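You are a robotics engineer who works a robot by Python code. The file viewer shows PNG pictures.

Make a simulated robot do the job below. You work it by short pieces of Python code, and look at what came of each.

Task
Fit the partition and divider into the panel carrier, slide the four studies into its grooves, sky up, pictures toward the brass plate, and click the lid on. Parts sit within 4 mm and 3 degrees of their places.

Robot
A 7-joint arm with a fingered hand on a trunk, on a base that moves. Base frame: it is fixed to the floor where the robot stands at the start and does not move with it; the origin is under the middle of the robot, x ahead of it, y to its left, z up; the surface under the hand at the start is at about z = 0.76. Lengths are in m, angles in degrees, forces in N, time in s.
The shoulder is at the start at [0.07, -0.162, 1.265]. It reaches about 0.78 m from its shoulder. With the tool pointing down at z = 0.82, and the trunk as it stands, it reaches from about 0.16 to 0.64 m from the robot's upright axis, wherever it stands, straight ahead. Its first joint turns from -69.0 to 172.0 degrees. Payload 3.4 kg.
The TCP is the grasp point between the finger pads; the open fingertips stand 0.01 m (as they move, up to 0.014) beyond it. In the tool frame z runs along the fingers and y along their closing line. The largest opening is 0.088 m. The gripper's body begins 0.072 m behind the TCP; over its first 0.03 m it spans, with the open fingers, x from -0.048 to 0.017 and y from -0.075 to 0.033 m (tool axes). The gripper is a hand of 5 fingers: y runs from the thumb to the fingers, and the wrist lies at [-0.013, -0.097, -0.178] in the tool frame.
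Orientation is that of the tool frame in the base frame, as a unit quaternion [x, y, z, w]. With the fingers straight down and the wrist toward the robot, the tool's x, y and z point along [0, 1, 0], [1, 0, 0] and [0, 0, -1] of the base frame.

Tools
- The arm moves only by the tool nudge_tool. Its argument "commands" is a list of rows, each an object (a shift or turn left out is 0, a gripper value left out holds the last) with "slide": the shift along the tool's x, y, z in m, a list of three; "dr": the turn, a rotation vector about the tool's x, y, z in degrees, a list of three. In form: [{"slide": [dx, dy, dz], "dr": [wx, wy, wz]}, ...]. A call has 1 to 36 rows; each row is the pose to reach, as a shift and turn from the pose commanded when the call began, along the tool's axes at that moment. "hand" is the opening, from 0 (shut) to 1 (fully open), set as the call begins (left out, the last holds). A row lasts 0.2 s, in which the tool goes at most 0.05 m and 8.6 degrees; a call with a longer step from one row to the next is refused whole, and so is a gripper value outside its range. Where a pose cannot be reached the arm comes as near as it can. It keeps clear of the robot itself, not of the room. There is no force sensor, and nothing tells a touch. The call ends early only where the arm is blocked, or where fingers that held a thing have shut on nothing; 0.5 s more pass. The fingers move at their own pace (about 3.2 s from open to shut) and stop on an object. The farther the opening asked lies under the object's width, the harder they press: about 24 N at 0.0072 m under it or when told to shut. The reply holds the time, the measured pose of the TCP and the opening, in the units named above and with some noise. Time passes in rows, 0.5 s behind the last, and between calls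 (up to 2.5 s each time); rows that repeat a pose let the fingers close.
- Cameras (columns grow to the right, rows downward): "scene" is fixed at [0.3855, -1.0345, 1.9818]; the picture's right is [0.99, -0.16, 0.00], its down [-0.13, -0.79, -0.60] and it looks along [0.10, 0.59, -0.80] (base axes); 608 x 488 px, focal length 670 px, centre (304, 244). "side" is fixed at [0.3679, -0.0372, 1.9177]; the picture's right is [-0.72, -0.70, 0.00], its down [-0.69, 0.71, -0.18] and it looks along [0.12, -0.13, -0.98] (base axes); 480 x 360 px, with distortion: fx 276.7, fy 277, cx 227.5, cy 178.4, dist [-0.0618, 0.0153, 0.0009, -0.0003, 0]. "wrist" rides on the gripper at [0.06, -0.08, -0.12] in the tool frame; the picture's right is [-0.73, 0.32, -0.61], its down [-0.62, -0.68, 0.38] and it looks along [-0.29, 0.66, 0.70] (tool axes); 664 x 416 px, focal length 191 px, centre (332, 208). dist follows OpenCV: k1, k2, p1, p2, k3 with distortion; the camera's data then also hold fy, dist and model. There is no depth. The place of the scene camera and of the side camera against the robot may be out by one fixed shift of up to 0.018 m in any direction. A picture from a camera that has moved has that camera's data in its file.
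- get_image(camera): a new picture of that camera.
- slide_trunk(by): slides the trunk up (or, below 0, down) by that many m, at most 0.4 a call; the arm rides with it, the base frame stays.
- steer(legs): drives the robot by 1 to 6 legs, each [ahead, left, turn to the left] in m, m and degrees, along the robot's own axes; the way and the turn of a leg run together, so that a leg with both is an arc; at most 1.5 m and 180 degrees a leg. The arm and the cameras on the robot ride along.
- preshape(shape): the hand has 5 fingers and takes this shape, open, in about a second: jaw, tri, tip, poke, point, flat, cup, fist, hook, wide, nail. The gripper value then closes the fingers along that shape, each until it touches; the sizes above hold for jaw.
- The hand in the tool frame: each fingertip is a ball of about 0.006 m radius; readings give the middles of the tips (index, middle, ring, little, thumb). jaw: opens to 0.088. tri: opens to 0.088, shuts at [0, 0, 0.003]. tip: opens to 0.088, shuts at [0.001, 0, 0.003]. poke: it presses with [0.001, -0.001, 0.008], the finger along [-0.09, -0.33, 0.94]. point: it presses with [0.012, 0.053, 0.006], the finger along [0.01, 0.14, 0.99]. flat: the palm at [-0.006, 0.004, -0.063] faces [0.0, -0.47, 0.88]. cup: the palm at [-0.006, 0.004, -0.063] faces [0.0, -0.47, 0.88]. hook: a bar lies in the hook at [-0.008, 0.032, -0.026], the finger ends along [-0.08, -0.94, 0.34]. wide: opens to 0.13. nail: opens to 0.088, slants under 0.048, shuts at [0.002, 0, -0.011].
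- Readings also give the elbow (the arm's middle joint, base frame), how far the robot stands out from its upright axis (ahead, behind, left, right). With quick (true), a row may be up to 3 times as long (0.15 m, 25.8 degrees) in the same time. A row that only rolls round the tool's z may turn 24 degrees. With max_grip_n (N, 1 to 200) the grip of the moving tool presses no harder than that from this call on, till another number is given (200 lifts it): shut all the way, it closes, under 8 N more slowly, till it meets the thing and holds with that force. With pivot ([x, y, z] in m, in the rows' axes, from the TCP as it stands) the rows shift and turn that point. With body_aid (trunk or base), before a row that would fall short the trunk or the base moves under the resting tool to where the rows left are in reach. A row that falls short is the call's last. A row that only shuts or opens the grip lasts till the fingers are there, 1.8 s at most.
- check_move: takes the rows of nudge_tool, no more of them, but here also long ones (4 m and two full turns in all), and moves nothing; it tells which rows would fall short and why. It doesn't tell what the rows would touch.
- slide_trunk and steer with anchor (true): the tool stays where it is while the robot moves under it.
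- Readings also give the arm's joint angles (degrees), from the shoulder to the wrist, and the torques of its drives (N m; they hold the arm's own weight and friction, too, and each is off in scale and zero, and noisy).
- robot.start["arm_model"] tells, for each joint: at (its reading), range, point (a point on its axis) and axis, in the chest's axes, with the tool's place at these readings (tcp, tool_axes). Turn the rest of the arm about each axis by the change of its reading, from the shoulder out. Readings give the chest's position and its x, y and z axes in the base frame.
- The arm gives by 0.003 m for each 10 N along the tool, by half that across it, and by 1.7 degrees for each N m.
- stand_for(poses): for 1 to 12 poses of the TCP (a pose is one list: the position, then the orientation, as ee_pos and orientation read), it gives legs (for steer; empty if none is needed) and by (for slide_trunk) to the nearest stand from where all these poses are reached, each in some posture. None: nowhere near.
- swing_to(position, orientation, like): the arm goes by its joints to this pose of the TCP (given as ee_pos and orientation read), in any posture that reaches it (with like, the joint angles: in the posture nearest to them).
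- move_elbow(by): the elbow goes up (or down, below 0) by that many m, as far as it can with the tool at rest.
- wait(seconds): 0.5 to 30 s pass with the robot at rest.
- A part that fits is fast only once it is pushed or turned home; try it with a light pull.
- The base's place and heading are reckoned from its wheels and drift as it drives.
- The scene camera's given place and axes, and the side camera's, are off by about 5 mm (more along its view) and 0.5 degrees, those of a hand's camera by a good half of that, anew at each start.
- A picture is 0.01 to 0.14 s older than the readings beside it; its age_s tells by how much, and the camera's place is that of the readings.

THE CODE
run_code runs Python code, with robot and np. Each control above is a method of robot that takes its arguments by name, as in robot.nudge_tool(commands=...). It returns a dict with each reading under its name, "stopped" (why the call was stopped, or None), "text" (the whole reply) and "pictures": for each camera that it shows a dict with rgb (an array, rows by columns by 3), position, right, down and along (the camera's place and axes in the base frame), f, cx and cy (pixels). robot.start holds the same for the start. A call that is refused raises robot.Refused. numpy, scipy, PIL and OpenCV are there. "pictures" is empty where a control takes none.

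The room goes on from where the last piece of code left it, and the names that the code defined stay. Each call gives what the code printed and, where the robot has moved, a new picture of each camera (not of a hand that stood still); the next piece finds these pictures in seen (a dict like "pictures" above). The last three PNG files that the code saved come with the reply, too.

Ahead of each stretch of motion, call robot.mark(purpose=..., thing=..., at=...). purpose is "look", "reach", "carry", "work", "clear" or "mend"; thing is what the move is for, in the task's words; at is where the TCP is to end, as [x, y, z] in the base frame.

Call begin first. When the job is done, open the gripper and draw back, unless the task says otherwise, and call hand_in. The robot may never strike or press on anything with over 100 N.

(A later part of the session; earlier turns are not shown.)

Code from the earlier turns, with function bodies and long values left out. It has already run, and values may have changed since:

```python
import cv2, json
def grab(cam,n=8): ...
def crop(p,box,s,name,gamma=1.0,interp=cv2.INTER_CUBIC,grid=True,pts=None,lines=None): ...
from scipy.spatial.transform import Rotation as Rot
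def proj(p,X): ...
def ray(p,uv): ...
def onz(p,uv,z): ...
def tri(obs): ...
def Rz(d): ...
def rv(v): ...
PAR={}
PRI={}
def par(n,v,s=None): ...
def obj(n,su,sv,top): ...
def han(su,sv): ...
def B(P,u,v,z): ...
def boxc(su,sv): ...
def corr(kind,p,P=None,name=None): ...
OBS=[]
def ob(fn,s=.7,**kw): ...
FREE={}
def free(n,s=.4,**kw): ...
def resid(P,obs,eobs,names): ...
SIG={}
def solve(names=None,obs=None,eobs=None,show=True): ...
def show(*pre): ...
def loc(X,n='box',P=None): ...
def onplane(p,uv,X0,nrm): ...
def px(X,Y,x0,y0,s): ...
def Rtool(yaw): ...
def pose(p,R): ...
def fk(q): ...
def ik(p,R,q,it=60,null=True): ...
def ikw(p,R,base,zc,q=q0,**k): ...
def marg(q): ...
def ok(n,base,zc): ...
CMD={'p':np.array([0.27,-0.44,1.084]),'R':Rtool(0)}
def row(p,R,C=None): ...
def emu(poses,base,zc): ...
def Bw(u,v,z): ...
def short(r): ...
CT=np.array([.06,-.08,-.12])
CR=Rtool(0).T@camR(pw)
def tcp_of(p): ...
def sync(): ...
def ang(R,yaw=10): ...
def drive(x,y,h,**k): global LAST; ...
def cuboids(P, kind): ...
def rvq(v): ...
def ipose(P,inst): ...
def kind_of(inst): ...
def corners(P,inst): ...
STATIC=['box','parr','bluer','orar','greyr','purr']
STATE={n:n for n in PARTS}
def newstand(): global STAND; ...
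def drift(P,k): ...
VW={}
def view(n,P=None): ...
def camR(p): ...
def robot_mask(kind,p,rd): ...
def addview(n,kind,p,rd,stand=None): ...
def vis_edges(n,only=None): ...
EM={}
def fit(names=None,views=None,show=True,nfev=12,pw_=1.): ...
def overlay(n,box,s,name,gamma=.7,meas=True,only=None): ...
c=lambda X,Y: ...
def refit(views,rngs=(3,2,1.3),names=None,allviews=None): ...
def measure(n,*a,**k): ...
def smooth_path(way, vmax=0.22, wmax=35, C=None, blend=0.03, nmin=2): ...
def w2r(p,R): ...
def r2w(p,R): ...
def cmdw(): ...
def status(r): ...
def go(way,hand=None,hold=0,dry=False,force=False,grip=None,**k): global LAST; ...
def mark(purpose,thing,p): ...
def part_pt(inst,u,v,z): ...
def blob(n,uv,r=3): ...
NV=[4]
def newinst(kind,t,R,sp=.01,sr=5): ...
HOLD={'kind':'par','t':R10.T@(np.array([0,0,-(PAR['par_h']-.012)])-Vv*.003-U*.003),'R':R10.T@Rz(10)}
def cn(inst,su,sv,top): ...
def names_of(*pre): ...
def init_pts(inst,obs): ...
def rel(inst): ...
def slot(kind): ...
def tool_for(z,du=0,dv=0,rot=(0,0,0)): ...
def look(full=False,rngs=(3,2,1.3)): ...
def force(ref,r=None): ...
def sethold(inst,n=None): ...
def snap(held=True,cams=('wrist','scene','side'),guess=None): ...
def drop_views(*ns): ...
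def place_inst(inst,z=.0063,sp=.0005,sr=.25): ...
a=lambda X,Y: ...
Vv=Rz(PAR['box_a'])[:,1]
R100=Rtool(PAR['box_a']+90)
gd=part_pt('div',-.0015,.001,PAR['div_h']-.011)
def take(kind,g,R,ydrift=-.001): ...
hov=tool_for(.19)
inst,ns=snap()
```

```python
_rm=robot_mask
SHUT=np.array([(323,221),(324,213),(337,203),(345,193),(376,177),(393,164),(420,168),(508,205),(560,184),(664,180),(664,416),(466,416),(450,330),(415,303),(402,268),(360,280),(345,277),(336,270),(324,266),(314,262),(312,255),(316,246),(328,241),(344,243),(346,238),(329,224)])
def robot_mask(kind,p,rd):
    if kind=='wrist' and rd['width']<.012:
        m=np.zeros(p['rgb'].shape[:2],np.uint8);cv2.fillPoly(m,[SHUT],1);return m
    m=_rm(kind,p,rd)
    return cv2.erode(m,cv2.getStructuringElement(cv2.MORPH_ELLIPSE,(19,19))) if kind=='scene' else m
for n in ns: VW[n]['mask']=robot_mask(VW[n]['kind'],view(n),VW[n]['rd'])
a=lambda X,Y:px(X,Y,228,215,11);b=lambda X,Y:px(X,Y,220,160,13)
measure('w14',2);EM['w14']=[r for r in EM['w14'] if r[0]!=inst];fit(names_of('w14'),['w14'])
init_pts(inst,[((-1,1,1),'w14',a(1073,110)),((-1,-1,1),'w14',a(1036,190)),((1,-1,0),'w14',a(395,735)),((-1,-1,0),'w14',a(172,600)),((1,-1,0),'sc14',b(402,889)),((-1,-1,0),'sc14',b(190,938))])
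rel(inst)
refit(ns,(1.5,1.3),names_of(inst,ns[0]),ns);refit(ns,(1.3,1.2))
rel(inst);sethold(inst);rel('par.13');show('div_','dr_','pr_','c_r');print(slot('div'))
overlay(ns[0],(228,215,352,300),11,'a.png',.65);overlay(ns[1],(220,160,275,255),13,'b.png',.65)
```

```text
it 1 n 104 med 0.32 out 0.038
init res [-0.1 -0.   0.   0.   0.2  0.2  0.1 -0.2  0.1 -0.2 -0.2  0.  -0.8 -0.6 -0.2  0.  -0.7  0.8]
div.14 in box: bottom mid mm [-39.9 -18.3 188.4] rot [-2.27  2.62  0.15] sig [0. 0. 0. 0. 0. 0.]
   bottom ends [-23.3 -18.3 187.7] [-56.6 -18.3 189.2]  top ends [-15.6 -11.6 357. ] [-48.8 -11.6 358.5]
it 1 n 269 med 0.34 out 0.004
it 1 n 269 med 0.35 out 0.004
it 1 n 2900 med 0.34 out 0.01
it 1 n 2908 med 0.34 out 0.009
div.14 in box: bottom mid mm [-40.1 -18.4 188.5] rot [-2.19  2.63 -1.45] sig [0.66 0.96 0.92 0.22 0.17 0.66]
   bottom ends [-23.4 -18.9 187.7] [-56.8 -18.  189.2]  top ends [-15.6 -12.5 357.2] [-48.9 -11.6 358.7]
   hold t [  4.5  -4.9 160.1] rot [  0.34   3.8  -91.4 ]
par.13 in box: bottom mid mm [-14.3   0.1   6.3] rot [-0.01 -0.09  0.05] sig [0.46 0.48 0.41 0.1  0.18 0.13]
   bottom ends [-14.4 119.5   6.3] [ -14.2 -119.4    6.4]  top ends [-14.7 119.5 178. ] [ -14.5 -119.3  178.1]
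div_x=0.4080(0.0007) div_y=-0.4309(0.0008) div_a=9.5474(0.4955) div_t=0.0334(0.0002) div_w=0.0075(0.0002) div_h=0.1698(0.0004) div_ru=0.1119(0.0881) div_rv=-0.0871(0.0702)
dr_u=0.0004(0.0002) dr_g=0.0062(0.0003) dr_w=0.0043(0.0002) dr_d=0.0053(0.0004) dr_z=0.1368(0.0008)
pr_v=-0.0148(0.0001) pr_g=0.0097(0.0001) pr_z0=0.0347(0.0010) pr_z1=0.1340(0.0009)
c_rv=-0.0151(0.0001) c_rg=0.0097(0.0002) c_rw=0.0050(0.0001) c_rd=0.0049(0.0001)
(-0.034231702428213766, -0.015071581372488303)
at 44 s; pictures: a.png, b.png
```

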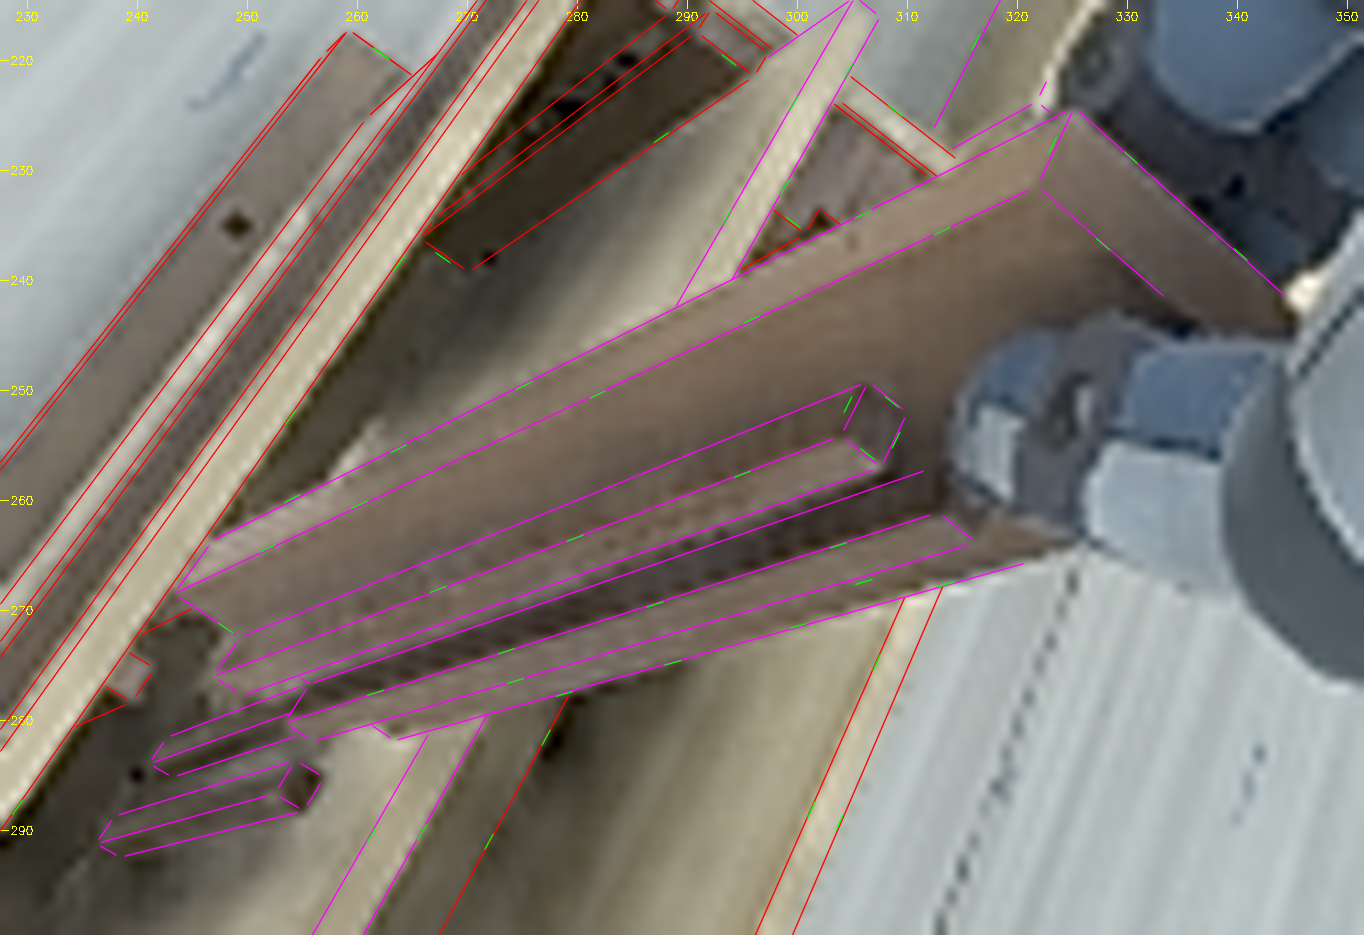

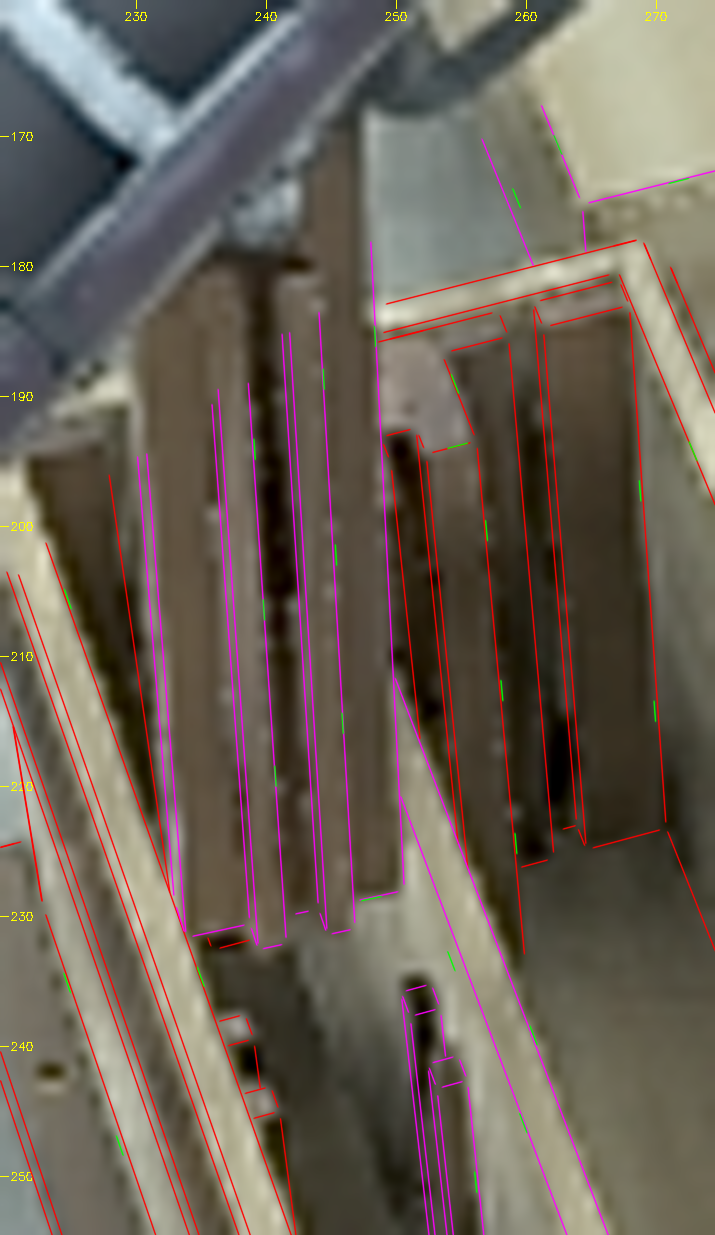

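```python
go([tool_for(.174,du=-.004),tool_for(.152,du=-.0008)],vmax=.04,wmax=6,blend=.004)
inst,ns=look(rngs=(2,1.5,1.2))
overlay(ns[0],(228,215,352,300),11,'a.png',.65);overlay(ns[1],(220,175,275,270),13,'b.png',.65)
```

```text
t 45.5 stopped None ee [0.3941, -0.2239, 1.0747] err mm [-0.6 -1.5  1. ] ang [-0.48 -3.4  91.45] width 0.0018 
 q [102.1, 58.5, -109.3, 102.5, 127.4, -55.4, -62.8] tq [12.48, -1.19, 5.06, -0.92, 0.51, 0.19, -0.05] 
 tips [[0.0067, 0.0058, 0.0042], [-0.008, 0.005, 0.0041], [-0.0219, -0.0032, -0.0548], [-0.0314, -0.0046, -0.0586], [0.0006, -0.0097, 0.002]]
it 1 n 262 med 0.41 out 0.05
it 1 n 262 med 0.39 out 0.0
it 1 n 262 med 0.39 out 0.0
div.15 in box: bottom mid mm [-38.9 -18.2 151.1] rot [-1.23  1.01  0.27] sig [0.41 0.63 1.06 0.31 0.23 0.63]
   bottom ends [-22.2 -18.1 150.8] [-55.6 -18.3 151.4]  top ends [-19.2 -14.5 320.5] [-52.6 -14.6 321.1]
   hold t [  8.4  -7.9 160.7] rot [  0.2    5.56 -91.09]
   slot [-34.2 -15.1]
at 45 s; pictures: scene, wrist, side, a.png, b.png
```

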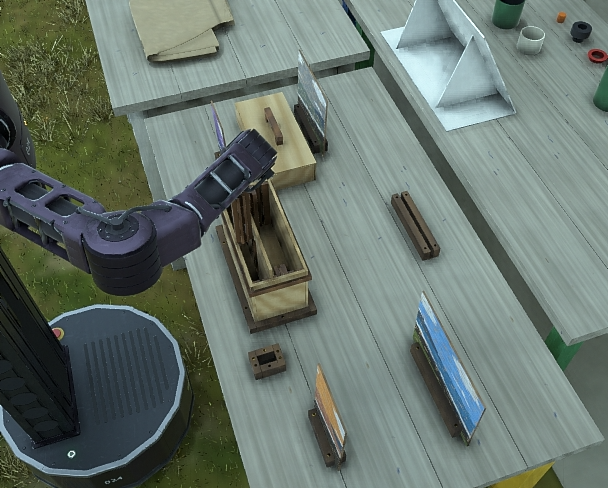

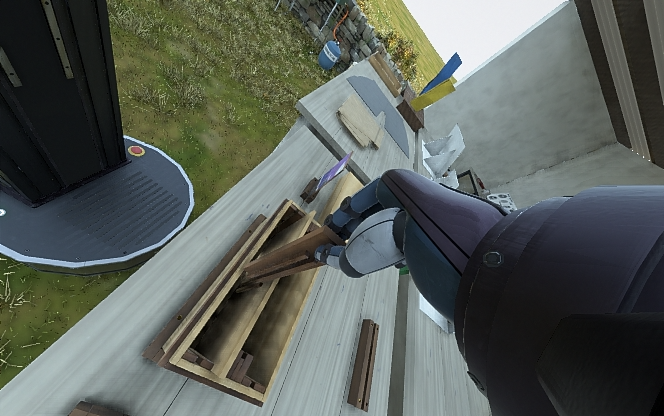

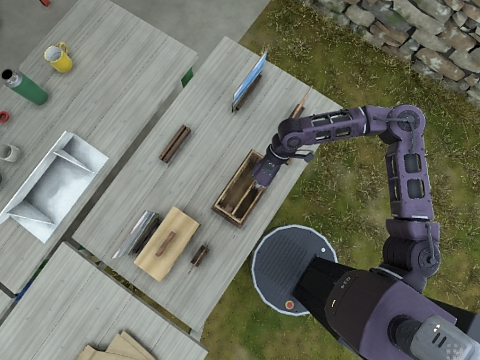

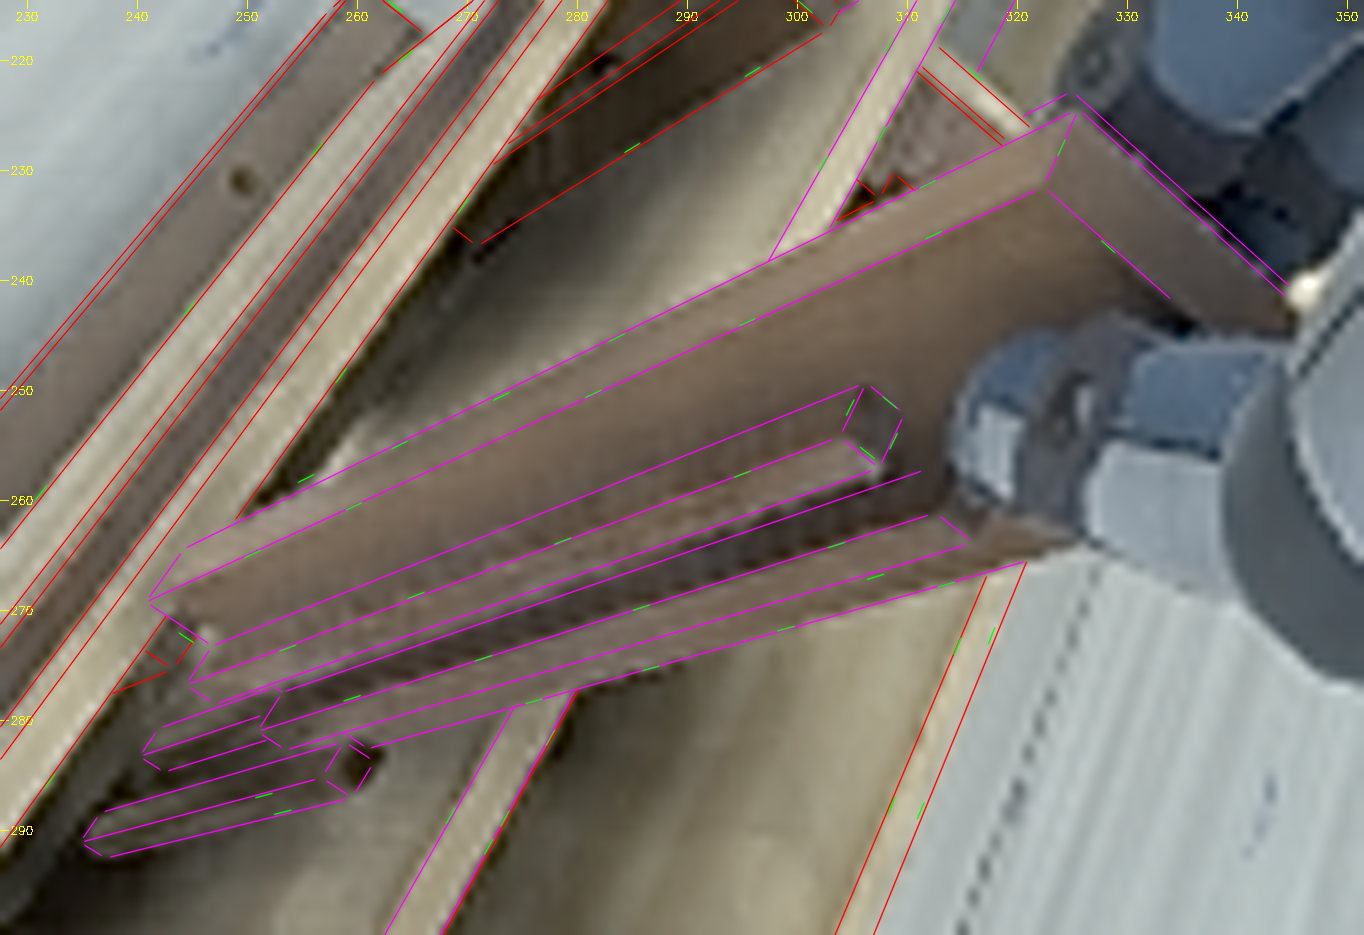

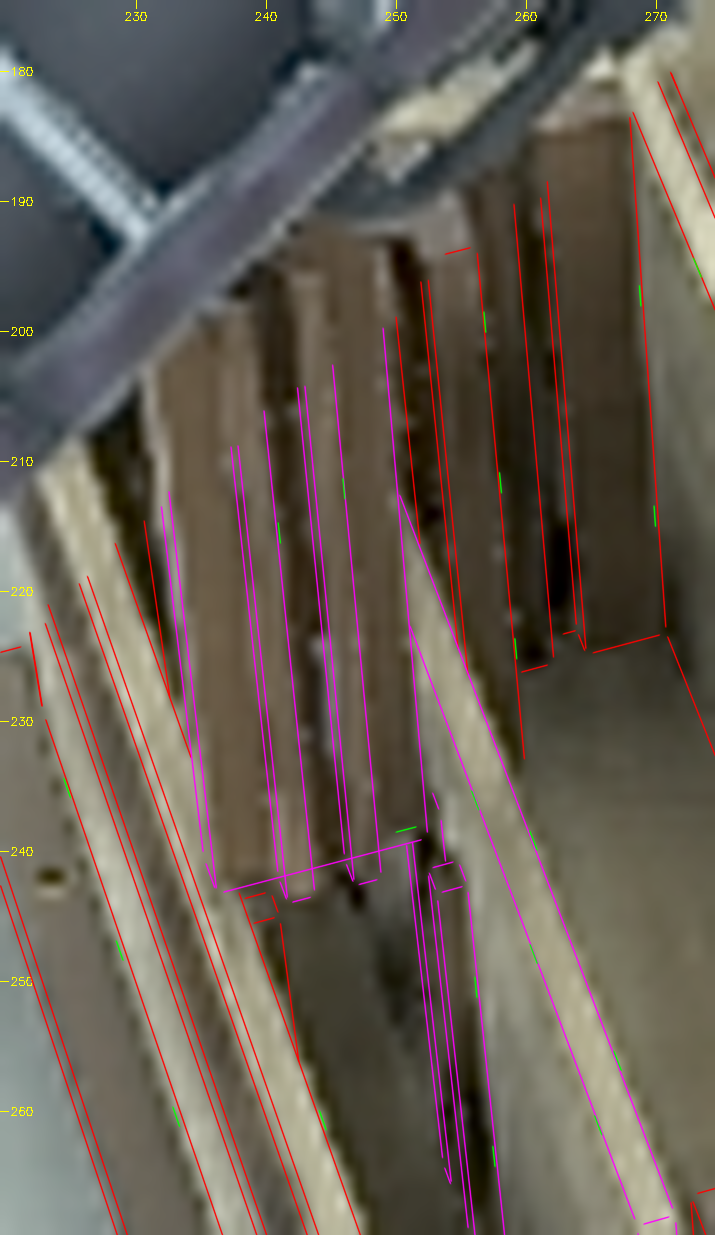

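```python
print(ang(CMD['R']),ang(tcp_of(VW['w15']['p'])[1]),ang(VW['w14']['cmd']['R']),ang(tcp_of(VW['w14']['p'])[1]));show('w14','w15')
w=grab('wrist',40);VW['w15']['p']['rgb']=w['rgb'];VW['w15']['im']=w['rgb'].astype(np.float32)
crop(w,(228,250,285,298),20,'a.png',.6);crop(VW['sc15']['p'],(228,222,264,254),24,'b.png',.55)
crop(VW['w14']['p'],(228,250,285,298),20,'c.png',.6)
```

```text
[-0.3285 -3.8022 91.7184] [-0.2873 -3.3378 91.4954] [ 0.      0.     90.3024] [-0.1338  0.2451 90.2653]
w14_dx=0.0003(0.0005) w14_ex=-0.0787(0.0671) w14_dy=-0.0004(0.0005) w14_ey=0.0325(0.0635) w14_dz=0.0000(0.0004) w14_ez=-0.0573(0.0667)
w15_dx=0.0011(0.0003) w15_ex=-0.1784(0.0544) w15_dy=0.0003(0.0003) w15_ey=0.0400(0.0480) w15_dz=-0.0007(0.0003) w15_ez=-0.2981(0.0500)
at 45 s; pictures: a.png, b.png, c.png
```

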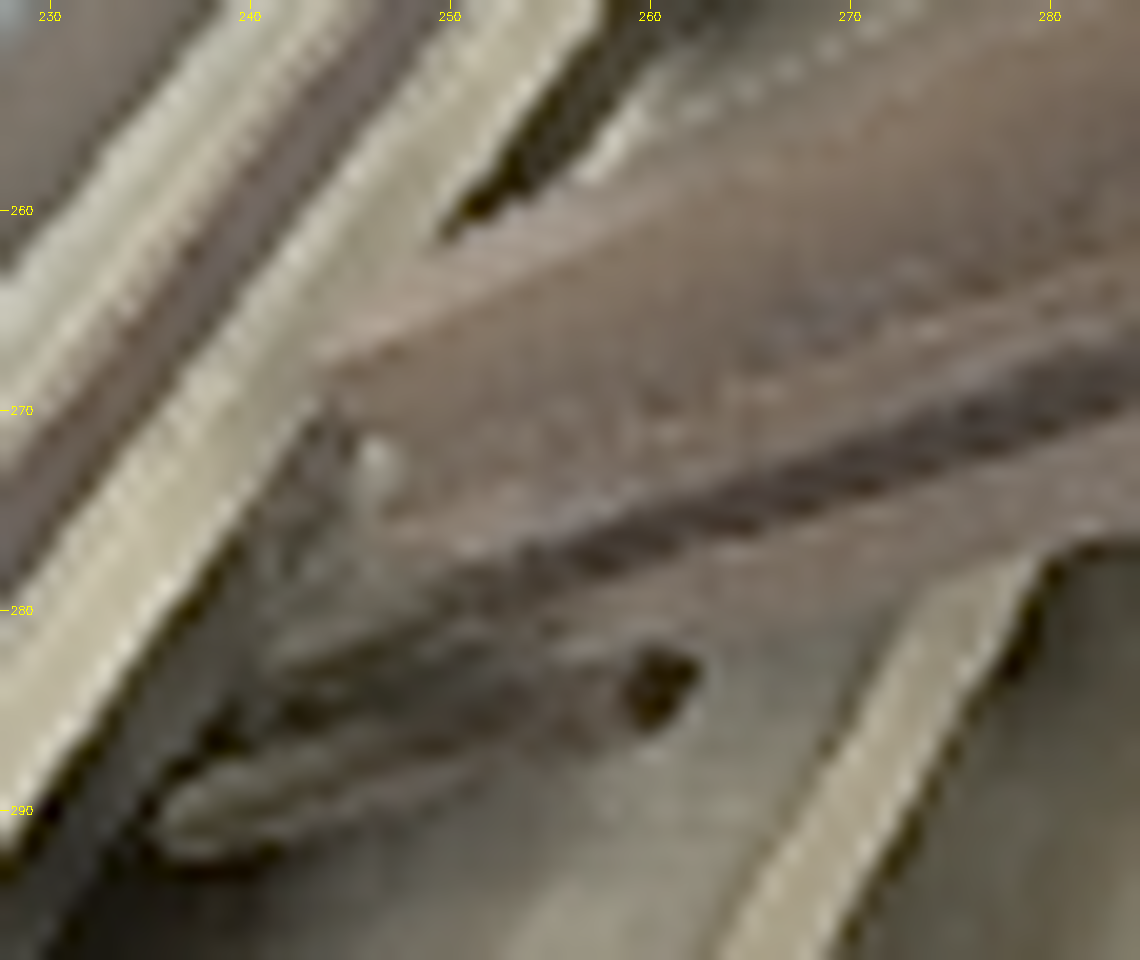

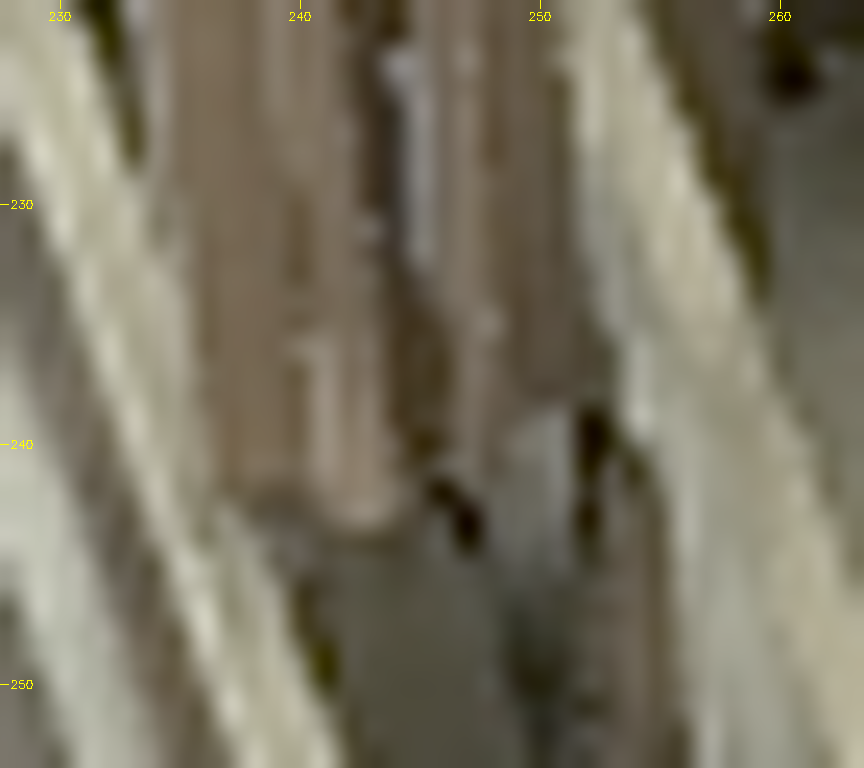

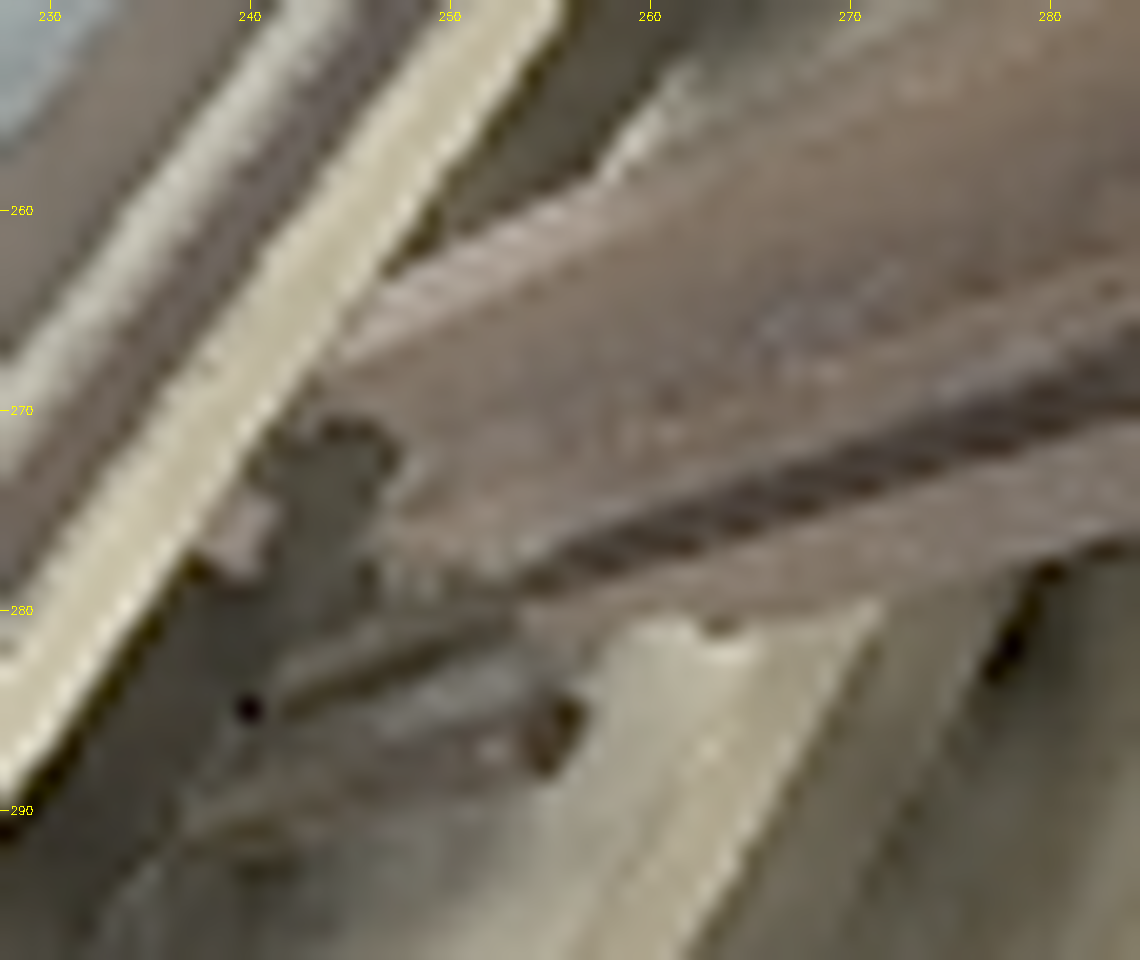

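```python
import inspect
XRES=[]
def fit(names=None,views=None,show=True,nfev=12,pw_=1.):
    views=views or list(VW);names=list(names or PAR)
    pack={}
    for n in views:
        for inst in set(r[0] for r in EM.get(n,[])):
            rr=[r for r in EM[n] if r[0]==inst];pack[n,inst]=[np.array([r[k] for r in rr]) for k in range(1,8)]
    obs=[o for o in OBS if o[0] in views];xr=[x[1] for x in XRES if all(v in VW for v in x[0])]
    class Tr(dict):
        def __getitem__(s,k): s.u.add(k);return dict.__getitem__(s,k)
        def get(s,k,d=None): s.u.add(k);return dict.get(s,k,d)
    def deps(f):
        P=Tr(PAR);P.u=set();f(P);return P.u
    dv={n:deps(lambda P:view(n,P)) for n in views};di={i:deps(lambda P:corners(P,i)) for i in set(k[1] for k in pack)};do=[deps(o[1]) for o in obs];dxr=[deps(x) for x in xr]
    def eb(k,V,Cn):
        ci,a,b,s,uv,nn,sg=pack[k];C_=Cn[k[1]];X=C_[ci,a]*(1-s[:,None])+C_[ci,b]*s[:,None]
        return ((proj(V[k[0]],X)-uv)*nn).sum(1)/sg
    def pb(o,V,P): return (proj(V[o[0]],o[1](P))[0]-o[2])/o[3]*pw_
    for it in range(nfev):
        P=dict(PAR);V={n:view(n,P) for n in views};Cn={i:corners(P,i) for i in di}
        blocks=[eb(k,V,Cn) for k in pack]+[pb(o,V,P) for o in obs]+[x(P) for x in xr];st=np.cumsum([0]+[len(b) for b in blocks]);r=np.concatenate(blocks)
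        J=np.zeros((len(r),len(names)))
        for j,nm in enumerate(names):
            h=1e-6;P[nm]+=h
            V2={n:(view(n,P) if nm in dv[n] else V[n]) for n in views};C2={i:(corners(P,i) if nm in di[i] else Cn[i]) for i in di}
            for bi,k in enumerate(pack):
                if nm in dv[k[0]] or nm in di[k[1]]: J[st[bi]:st[bi+1],j]=(eb(k,V2,C2)-blocks[bi])/h
            for oi,o in enumerate(obs):
                bi=len(pack)+oi
                if nm in dv[o[0]] or nm in do[oi]: J[st[bi]:st[bi+1],j]=(pb(o,V2,P)-blocks[bi])/h
            for xi,x in enumerate(xr):
                bi=len(pack)+len(obs)+xi
                if nm in dxr[xi]: J[st[bi]:st[bi+1],j]=(x(P)-blocks[bi])/h
            P[nm]=PAR[nm]
        pwt=np.array([1/PRI[n][1]**2 if n in PRI else 1e-2 for n in names]);pr=np.array([PAR[n]-PRI[n][0] if n in PRI else 0 for n in names])
        dx=np.zeros(len(names))
        for k in range(12):
            w=1/(1+((r+J@dx)/(2 if (k>3 or it>0) else 8))**2);Hh=(J.T*w)@J+np.diag(pwt);dx=-np.linalg.solve(Hh,(J.T*w)@r+pwt*pr)
        for n,d in zip(names,dx): PAR[n]+=float(d)
        cov=np.linalg.inv(Hh);sg=np.sqrt(np.diag(cov))
        if np.abs(dx/sg).max()<.1: break
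    SIG.update(zip(names,sg));fit.cov=(names,cov)
    if show: print('it',it,'n',len(r),'med',round(np.median(np.abs(r)),2),'out',round((np.abs(r)>3).mean(),3))
def incam(P,inst):
    q=view('w'+inst.split('.')[1],P);t,R=ipose(P,inst);k=kind_of(inst)
    return q['R'].T@(t+R@[0,0,P['han_h' if k=='lid' else k+'_h']-.013]-q['position']),q['R'].T@R
def tie(i1,i2,sp=.00015,sr=.15):
    def f(P):
        a,Ra=incam(P,i1);b,Rb=incam(P,i2);D=Ra.T@Rb
        return np.r_[(a-b)/sp,np.degrees([D[2,1]-D[1,2],D[0,2]-D[2,0],D[1,0]-D[0,1]])/2/sr]
    XRES.append((['w'+i.split('.')[1] for i in (i1,i2)],f));return f
def intool(P,inst):
    a,Ra=incam(P,inst);Rc=CR@rvq([P[f'wrist_r{k}'] for k in 'xyz'])
    return CT+CR@np.array([P[f'wrist_t{k}'] for k in 'xyz'])+Rc@a,Rc@Ra
f=tie('div.14','div.15')
a=lambda X,Y:px(X,Y,228,250,20);b=lambda X,Y:px(X,Y,228,222,24)
ob(cn('div.14',1,-1,0),.35,sc14=px(402,889,220,160,13),w14=a(722,640));ob(cn('div.14',-1,-1,0),.35,sc14=px(190,938,220,160,13));ob(cn('div.14',-1,-1,0),.6,w14=a(312,385))
ob(cn('div.15',-1,-1,0),.35,sc15=b(215,498));ob(cn('div.15',1,-1,0),.6,sc15=b(600,396));ob(cn('div.15',-1,-1,0),.6,w15=a(300,385))
ns2=['w14','sc14','sd14']+ns
refit(ns2,(1.3,1.2),names_of('div.14','div.15','w14','w15'),ns2);refit(ns2,(1.2,))
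for i in ('div.14','div.15'): rel(i);print(intool(PAR,i)[0])
print(f(PAR));sethold(inst)
overlay(ns[0],(228,215,352,300),11,'a.png',.65);overlay(ns[1],(220,175,275,270),13,'b.png',.65)
```

```text
it 1 n 564 med 0.34 out 0.002
it 1 n 558 med 0.34 out 0.002
it 1 n 3189 med 0.34 out 0.008
div.14 in box: bottom mid mm [-40.2 -18.6 188.7] rot [-2.17  2.65 -1.2 ] sig [0.6  0.74 0.7  0.16 0.12 0.49]
   bottom ends [-23.5 -18.9 188. ] [-56.9 -18.2 189.5]  top ends [-15.6 -12.6 357.6] [-49.  -11.9 359.1]
[-0.0012 -0.0005  0.0027]
div.15 in box: bottom mid mm [-37.4 -16.3 152.2] rot [-0.23  0.23  0.15] sig [0.62 0.78 0.72 0.17 0.14 0.49]
   bottom ends [-20.7 -16.3 152.2] [-54.1 -16.4 152.3]  top ends [-20.  -15.6 322.1] [-53.4 -15.7 322.2]
[-0.0012 -0.0006  0.0027]
[ 0.0257 -0.1015  0.15   -0.5622  1.1661 -0.0751]
   hold t [  7.1  -6.3 159.7] rot [  0.35   4.16 -91.22]
at 45 s; pictures: a.png, b.png
```

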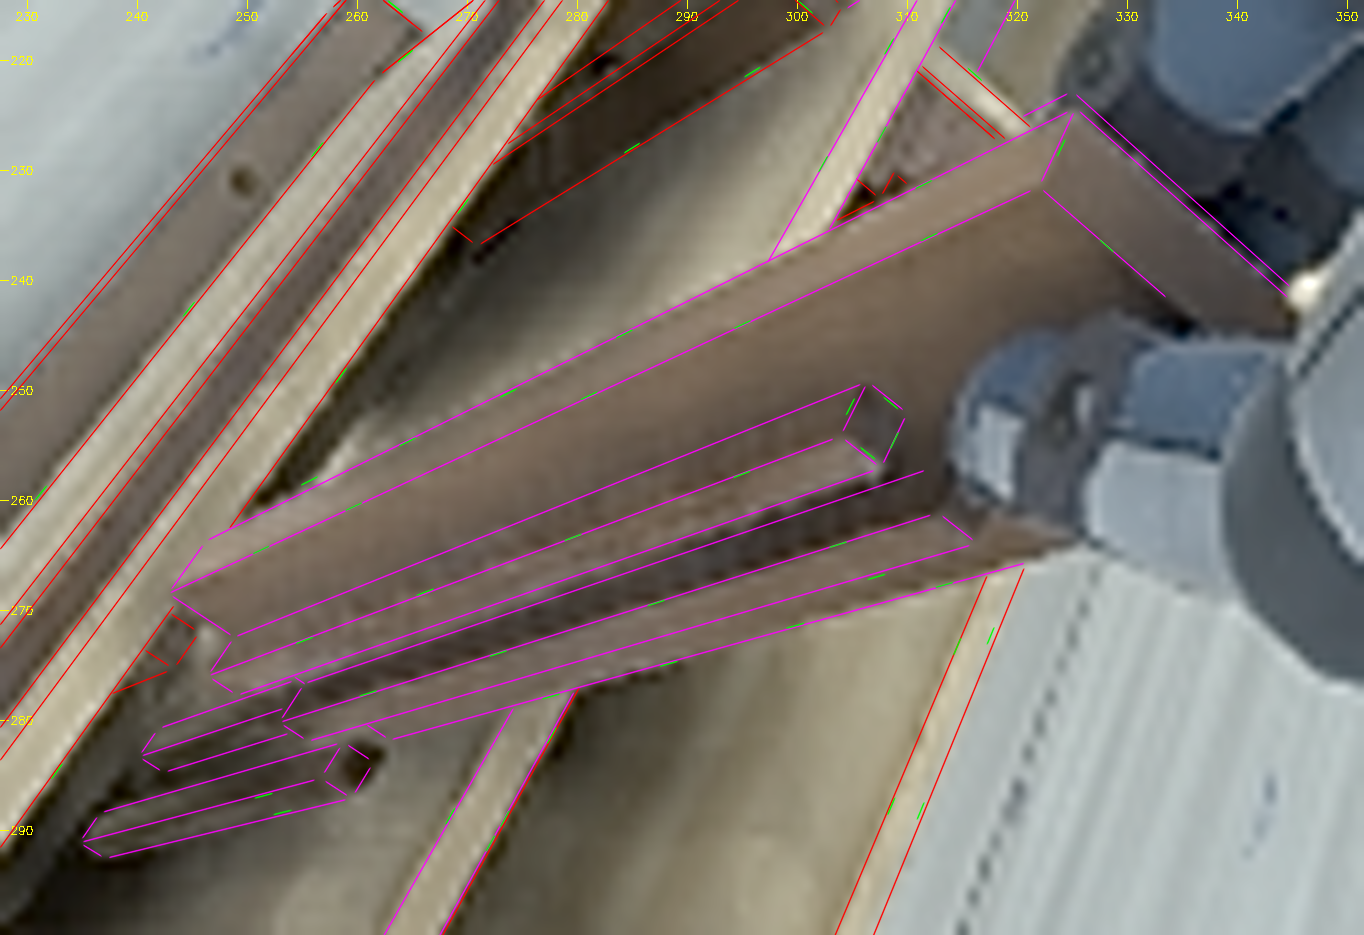

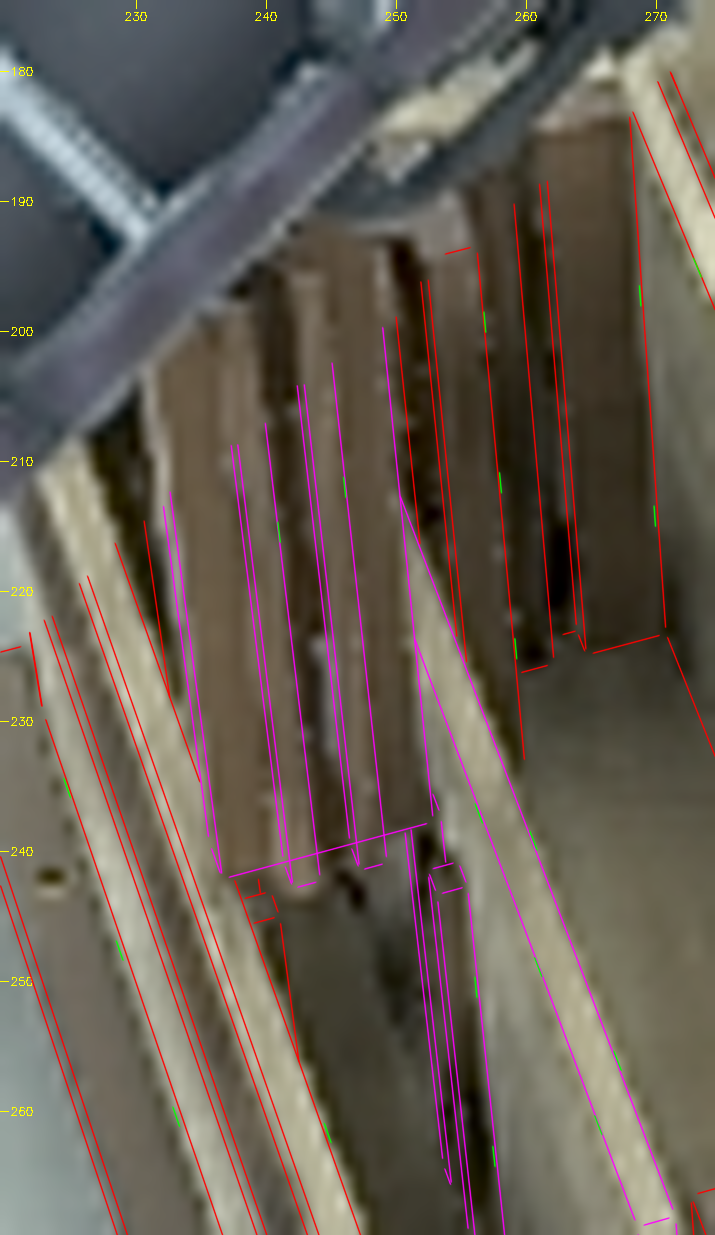

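```python
def tool_tr(z,du=0,dv=0):
    u,v=slot(HOLD['kind']);R=cmdw()[1];return B(PAR,u+du,v+dv,z)-R@HOLD['t'],R
def look(full=False,rngs=(2,1.5,1.2),tied=(.0002,.2)):
    prev=STATE[HOLD['kind']] if 'ct' in HOLD else None
    inst,ns=snap()
    for rg in (3,1.5):
        measure(ns[0],rg);EM[ns[0]]=[r for r in EM[ns[0]] if r[0]!=inst];fit(names_of(ns[0]),ns[:1],show=False)
    if prev:
        q=view(ns[0]);NV[0]-=1;newinst(HOLD['kind'],q['position']+q['R']@HOLD['ct'],q['R']@HOLD['cR']);NV[0]+=1
        if tied: f=tie(prev,inst,*tied)
    refit(ns,rngs,names_of(inst,ns[0]),ns)
    if full: refit(ns,(1.2,))
    if prev:
        a,Ra=intool(PAR,prev);b,Rb=intool(PAR,inst);print('   slip mm',np.round((b-a)*1e3,2),'deg',np.round(np.degrees(Rot.from_matrix(Ra.T@Rb).as_rotvec()),2))
    rel(inst);sethold(inst);print('   slot',np.round(np.array(slot(HOLD['kind']))*1e3,1));return inst,ns
go([tool_tr(.1505,du=.0004)],vmax=.02)
inst,ns=look()
overlay(ns[0],(228,215,352,300),11,'a.png',.65);overlay(ns[1],(225,205,270,265),16,'b.png',.65)
```

```text
t 46.4 stopped None ee [0.3976, -0.2217, 1.0725] err mm [-0.4 -1.2  0.5] ang [-0.32 -3.6  91.69] width 0.0018 
 q [101.6, 57.9, -109.1, 101.7, 127.5, -55.4, -63.2] tq [12.54, -0.95, 4.92, -0.81, 0.45, 0.3, 0.02] 
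 tips [[0.0067, 0.0058, 0.0042], [-0.008, 0.005, 0.0041], [-0.0219, -0.0032, -0.0548], [-0.0314, -0.0046, -0.0586], [0.0006, -0.0097, 0.002]]
it 1 n 267 med 0.37 out 0.071
it 1 n 262 med 0.37 out 0.023
it 1 n 257 med 0.37 out 0.008
   slip mm [-0.03  0.01 -0.03] deg [-0.04 -0.03 -0.03]
div.16 in box: bottom mid mm [-34.3 -12.9 151.2] rot [-0.09  0.31  0.17] sig [0.28 0.45 0.34 0.16 0.14 0.19]
   bottom ends [-17.6 -12.9 151.1] [-51.1 -13.  151.3]  top ends [-16.7 -12.6 321. ] [-50.2 -12.7 321.2]
   hold t [  7.5  -4.1 159.1] rot [  0.52   4.1  -91.21]
   slot [-34.2 -15.1]
at 46 s; pictures: scene, wrist, side, a.png, b.png
```

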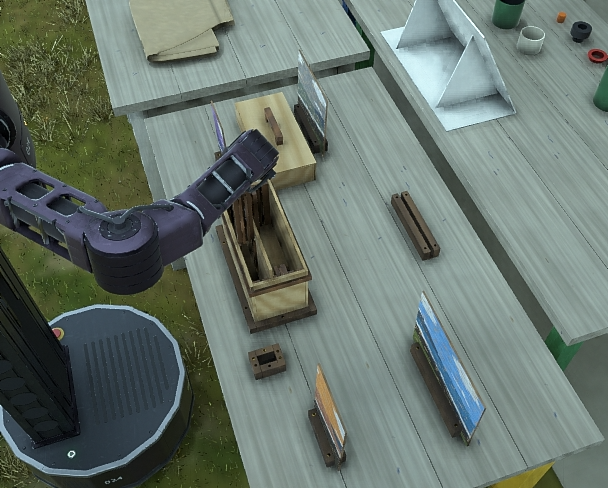

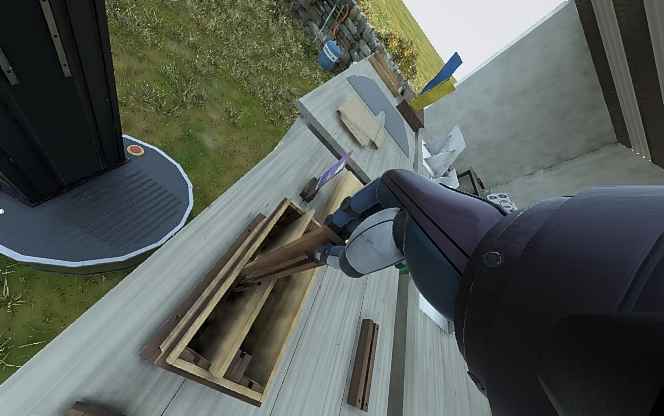

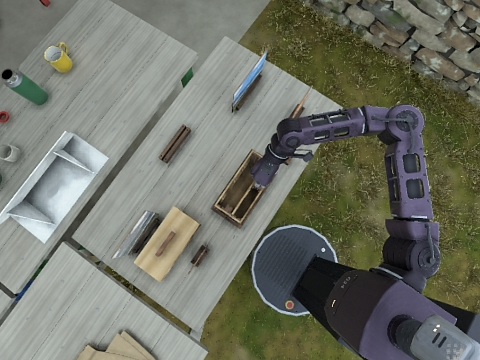

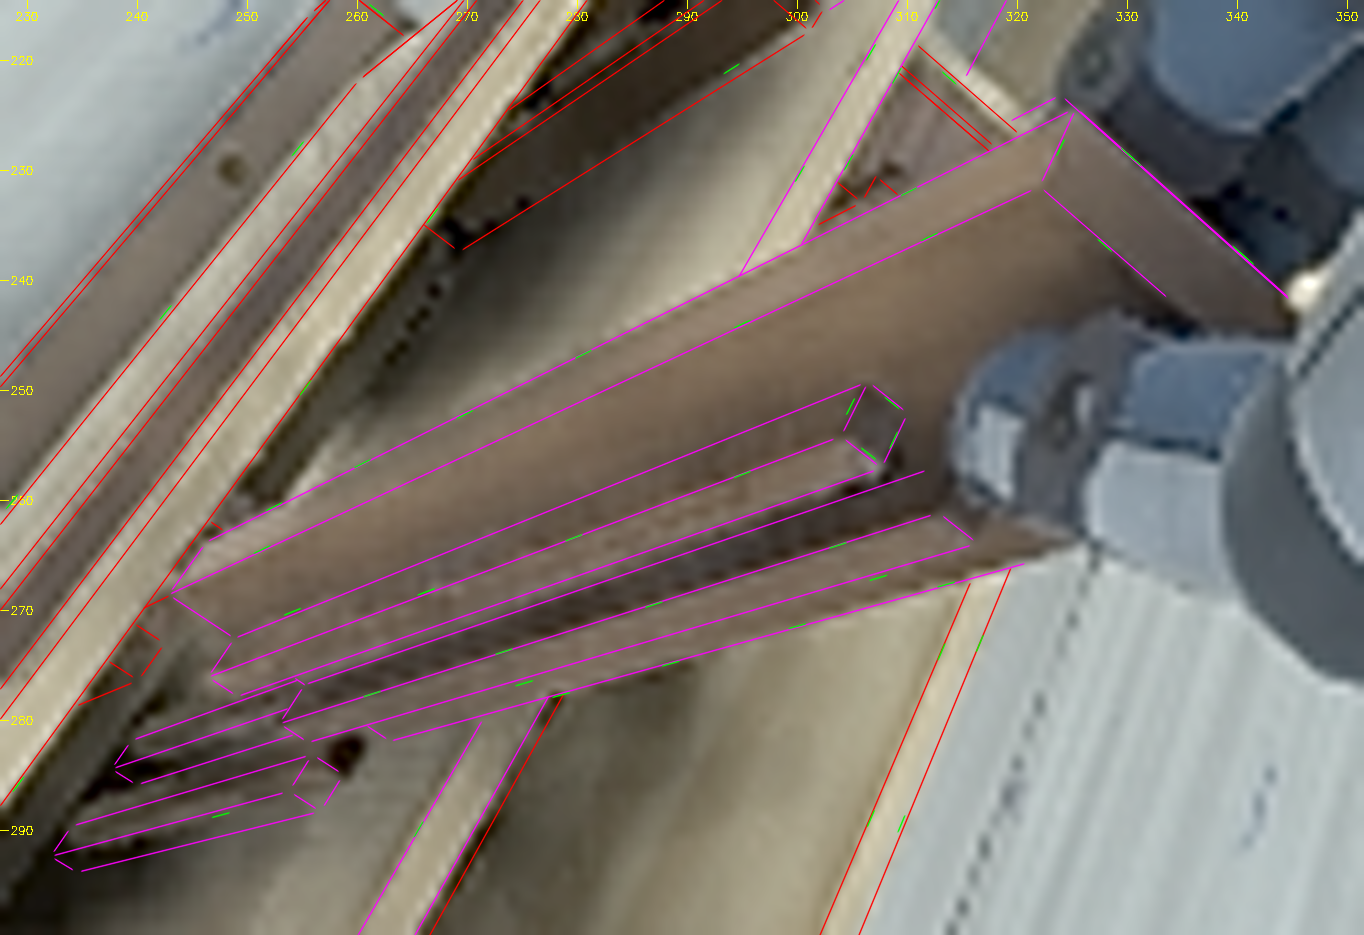

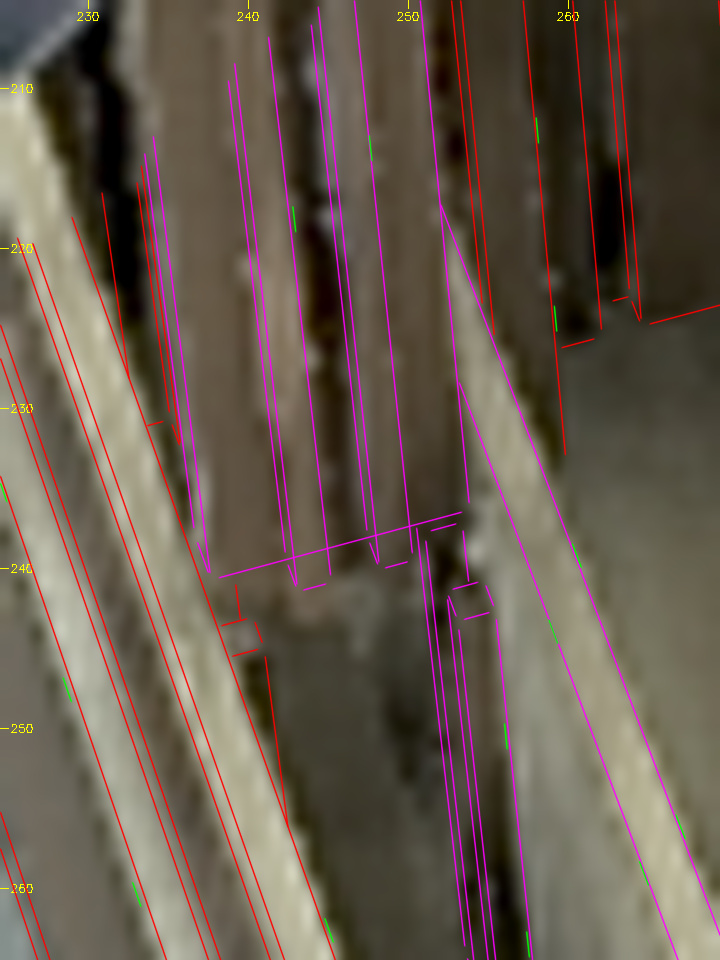

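```python
def hidden_pt(n,X):
    cam=view(n)['position']
    for inst in VW[n]['insts']:
        if inst in STATIC[1:]: continue
        cs=cuboids(PAR,kind_of(inst));t,R=ipose(PAR,inst);lo=np.array([c[1] for c in cs]);hi=np.array([c[2] for c in cs]);m=np.array([.003,.003,0])
        o=(cam-t)@R;d=(X+[0,0,.002]-cam)@R+1e-12;a=(lo-m-o)/d;b=(hi+m-o)/d;t0=np.minimum(a,b).max(1);t1=np.maximum(a,b).min(1)
        if ((t0<t1)&(t0<1)&(t1>0)).any(): return True
    return False
def screws(n,verbose=False):
    q=view(n)
    for nm,fn in FREE.items():
        if any(o[0]==n and o[1] is fn for o in OBS): continue
        X=fn(PAR);d=(X-q['position'])@q['along']
        if d<.05: continue
        uv=proj(q,X)[0]
        if not(9<uv[0]<654 and 9<uv[1]<406) or VW[n]['mask'][int(uv[1]),int(uv[0])] or hidden_pt(n,X): continue
        r=int(np.clip(round(.0055*q['f']/d),2,6))
        try: c=np.array(blob(n,uv,r))
        except Exception: continue
        if verbose: print(nm,np.round(uv,1),np.round(c-uv,2))
        if np.linalg.norm(c-uv)<2.5: free(nm,.5,**{n:c})
def reset_view(n):
    for k in names_of(n): PAR[k]=0.
def locate(n,skip):
    screws(n);EM[n]=[]
    if any(o[0]==n for o in OBS): fit(names_of(n),[n],show=False)
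    for rg in (1.5,1.3,1.2):
        measure(n,rg);EM[n]=[r for r in EM[n] if r[0]!=skip];fit(names_of(n),[n],show=False)
show('w16');XRES.pop();reset_view('w16');screws('w16',True);locate('w16','div.16');show('w16')
for n in ('w14','w15','w5','w6','w7','w8'): screws(n)
a,Ra=incam(PAR,'div.15');q=view('w16');NV[0]-=1;R_=q['R']@Ra;newinst('div',q['position']+q['R']@a-R_@[0,0,PAR['div_h']-.013],R_);NV[0]+=1
tie('div.15','div.16');rel('div.16')
ns3=ns2+ns
refit(ns,(1.3,),names_of('div.16','w16'),ns);refit(ns3,(1.2,1.2))
for i in ('div.14','div.15','div.16'): rel(i)
rel('par.13');sethold('div.16');show('w14','w15','w16')
overlay(ns[0],(150,190,352,410),6,'a.png',.65);overlay(ns[1],(225,205,270,265),16,'b.png',.65)
```

```text
w16_dx=0.0000(0.0003) w16_ex=-0.0884(0.0593) w16_dy=0.0016(0.0003) w16_ey=0.0790(0.0556) w16_dz=-0.0005(0.0004) w16_ez=-0.0871(0.0567)
s1 [248.4 231.7] [ 0.51 -1.2 ]
s2 [176.  319.5] [ 1.27 -2.27]
p1 [371.6 325.8] [2.1 0.3]
p2 [359.2 402.5] [ 2.57 -0.6 ]
w16_dx=0.0005(0.0003) w16_ex=-0.2187(0.0556) w16_dy=-0.0006(0.0003) w16_ey=-0.0293(0.0504) w16_dz=-0.0009(0.0003) w16_ez=-0.1599(0.0533)
div.16 in box: bottom mid mm [-34.3 -15.9 150.5] rot [-0.23  0.31  0.2 ] sig [0.28 0.45 0.34 0.16 0.14 0.19]
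   bottom ends [-17.6 -15.9 150.4] [-51.  -16.  150.6]  top ends [-16.6 -15.2 320.3] [-50.1 -15.3 320.5]
it 1 n 270 med 0.36 out 0.015
it 1 n 3519 med 0.34 out 0.008
it 1 n 3527 med 0.34 out 0.008
div.14 in box: bottom mid mm [-40.3 -18.7 188.8] rot [-2.16  2.67 -1.4 ] sig [0.58 0.68 0.64 0.15 0.12 0.46]
   bottom ends [-23.7 -19.1 188. ] [-57.  -18.2 189.5]  top ends [-15.7 -12.8 357.7] [-49.  -11.9 359.2]
div.15 in box: bottom mid mm [-37.6 -16.7 152.3] rot [-0.36  0.33 -0.08] sig [0.59 0.7  0.64 0.16 0.13 0.45]
   bottom ends [-20.9 -16.7 152.2] [-54.3 -16.7 152.4]  top ends [-20.  -15.7 322.1] [-53.3 -15.6 322.3]
div.16 in box: bottom mid mm [-34.6 -16.5 150.5] rot [-0.4   0.39 -0.04] sig [0.61 0.76 0.66 0.19 0.15 0.47]
   bottom ends [-17.9 -16.5 150.4] [-51.2 -16.5 150.6]  top ends [-16.7 -15.3 320.4] [-50.1 -15.3 320.6]
par.13 in box: bottom mid mm [-14.4  -0.3   6.3] rot [-0.01 -0.09  0.03] sig [0.45 0.46 0.39 0.1  0.16 0.12]
   bottom ends [-14.4 119.2   6.3] [ -14.3 -119.7    6.3]  top ends [-14.7 119.2 178.1] [ -14.6 -119.7  178.2]
   hold t [  8.1  -7.6 159.5] rot [  0.34   4.43 -91.37]
w14_dx=-0.0001(0.0004) w14_ex=-0.0113(0.0601) w14_dy=-0.0005(0.0004) w14_ey=0.0337(0.0578) w14_dz=0.0001(0.0004) w14_ez=-0.0081(0.0595)
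w15_dx=0.0007(0.0004) w15_ex=-0.1392(0.0614) w15_dy=0.0004(0.0004) w15_ey=0.0158(0.0583) w15_dz=-0.0007(0.0003) w15_ez=-0.2506(0.0591)
w16_dx=0.0002(0.0004) w16_ex=-0.2043(0.0644) w16_dy=-0.0004(0.0004) w16_ey=-0.0160(0.0606) w16_dz=-0.0009(0.0004) w16_ez=-0.1554(0.0628)
at 46 s; pictures: a.png, b.png
```

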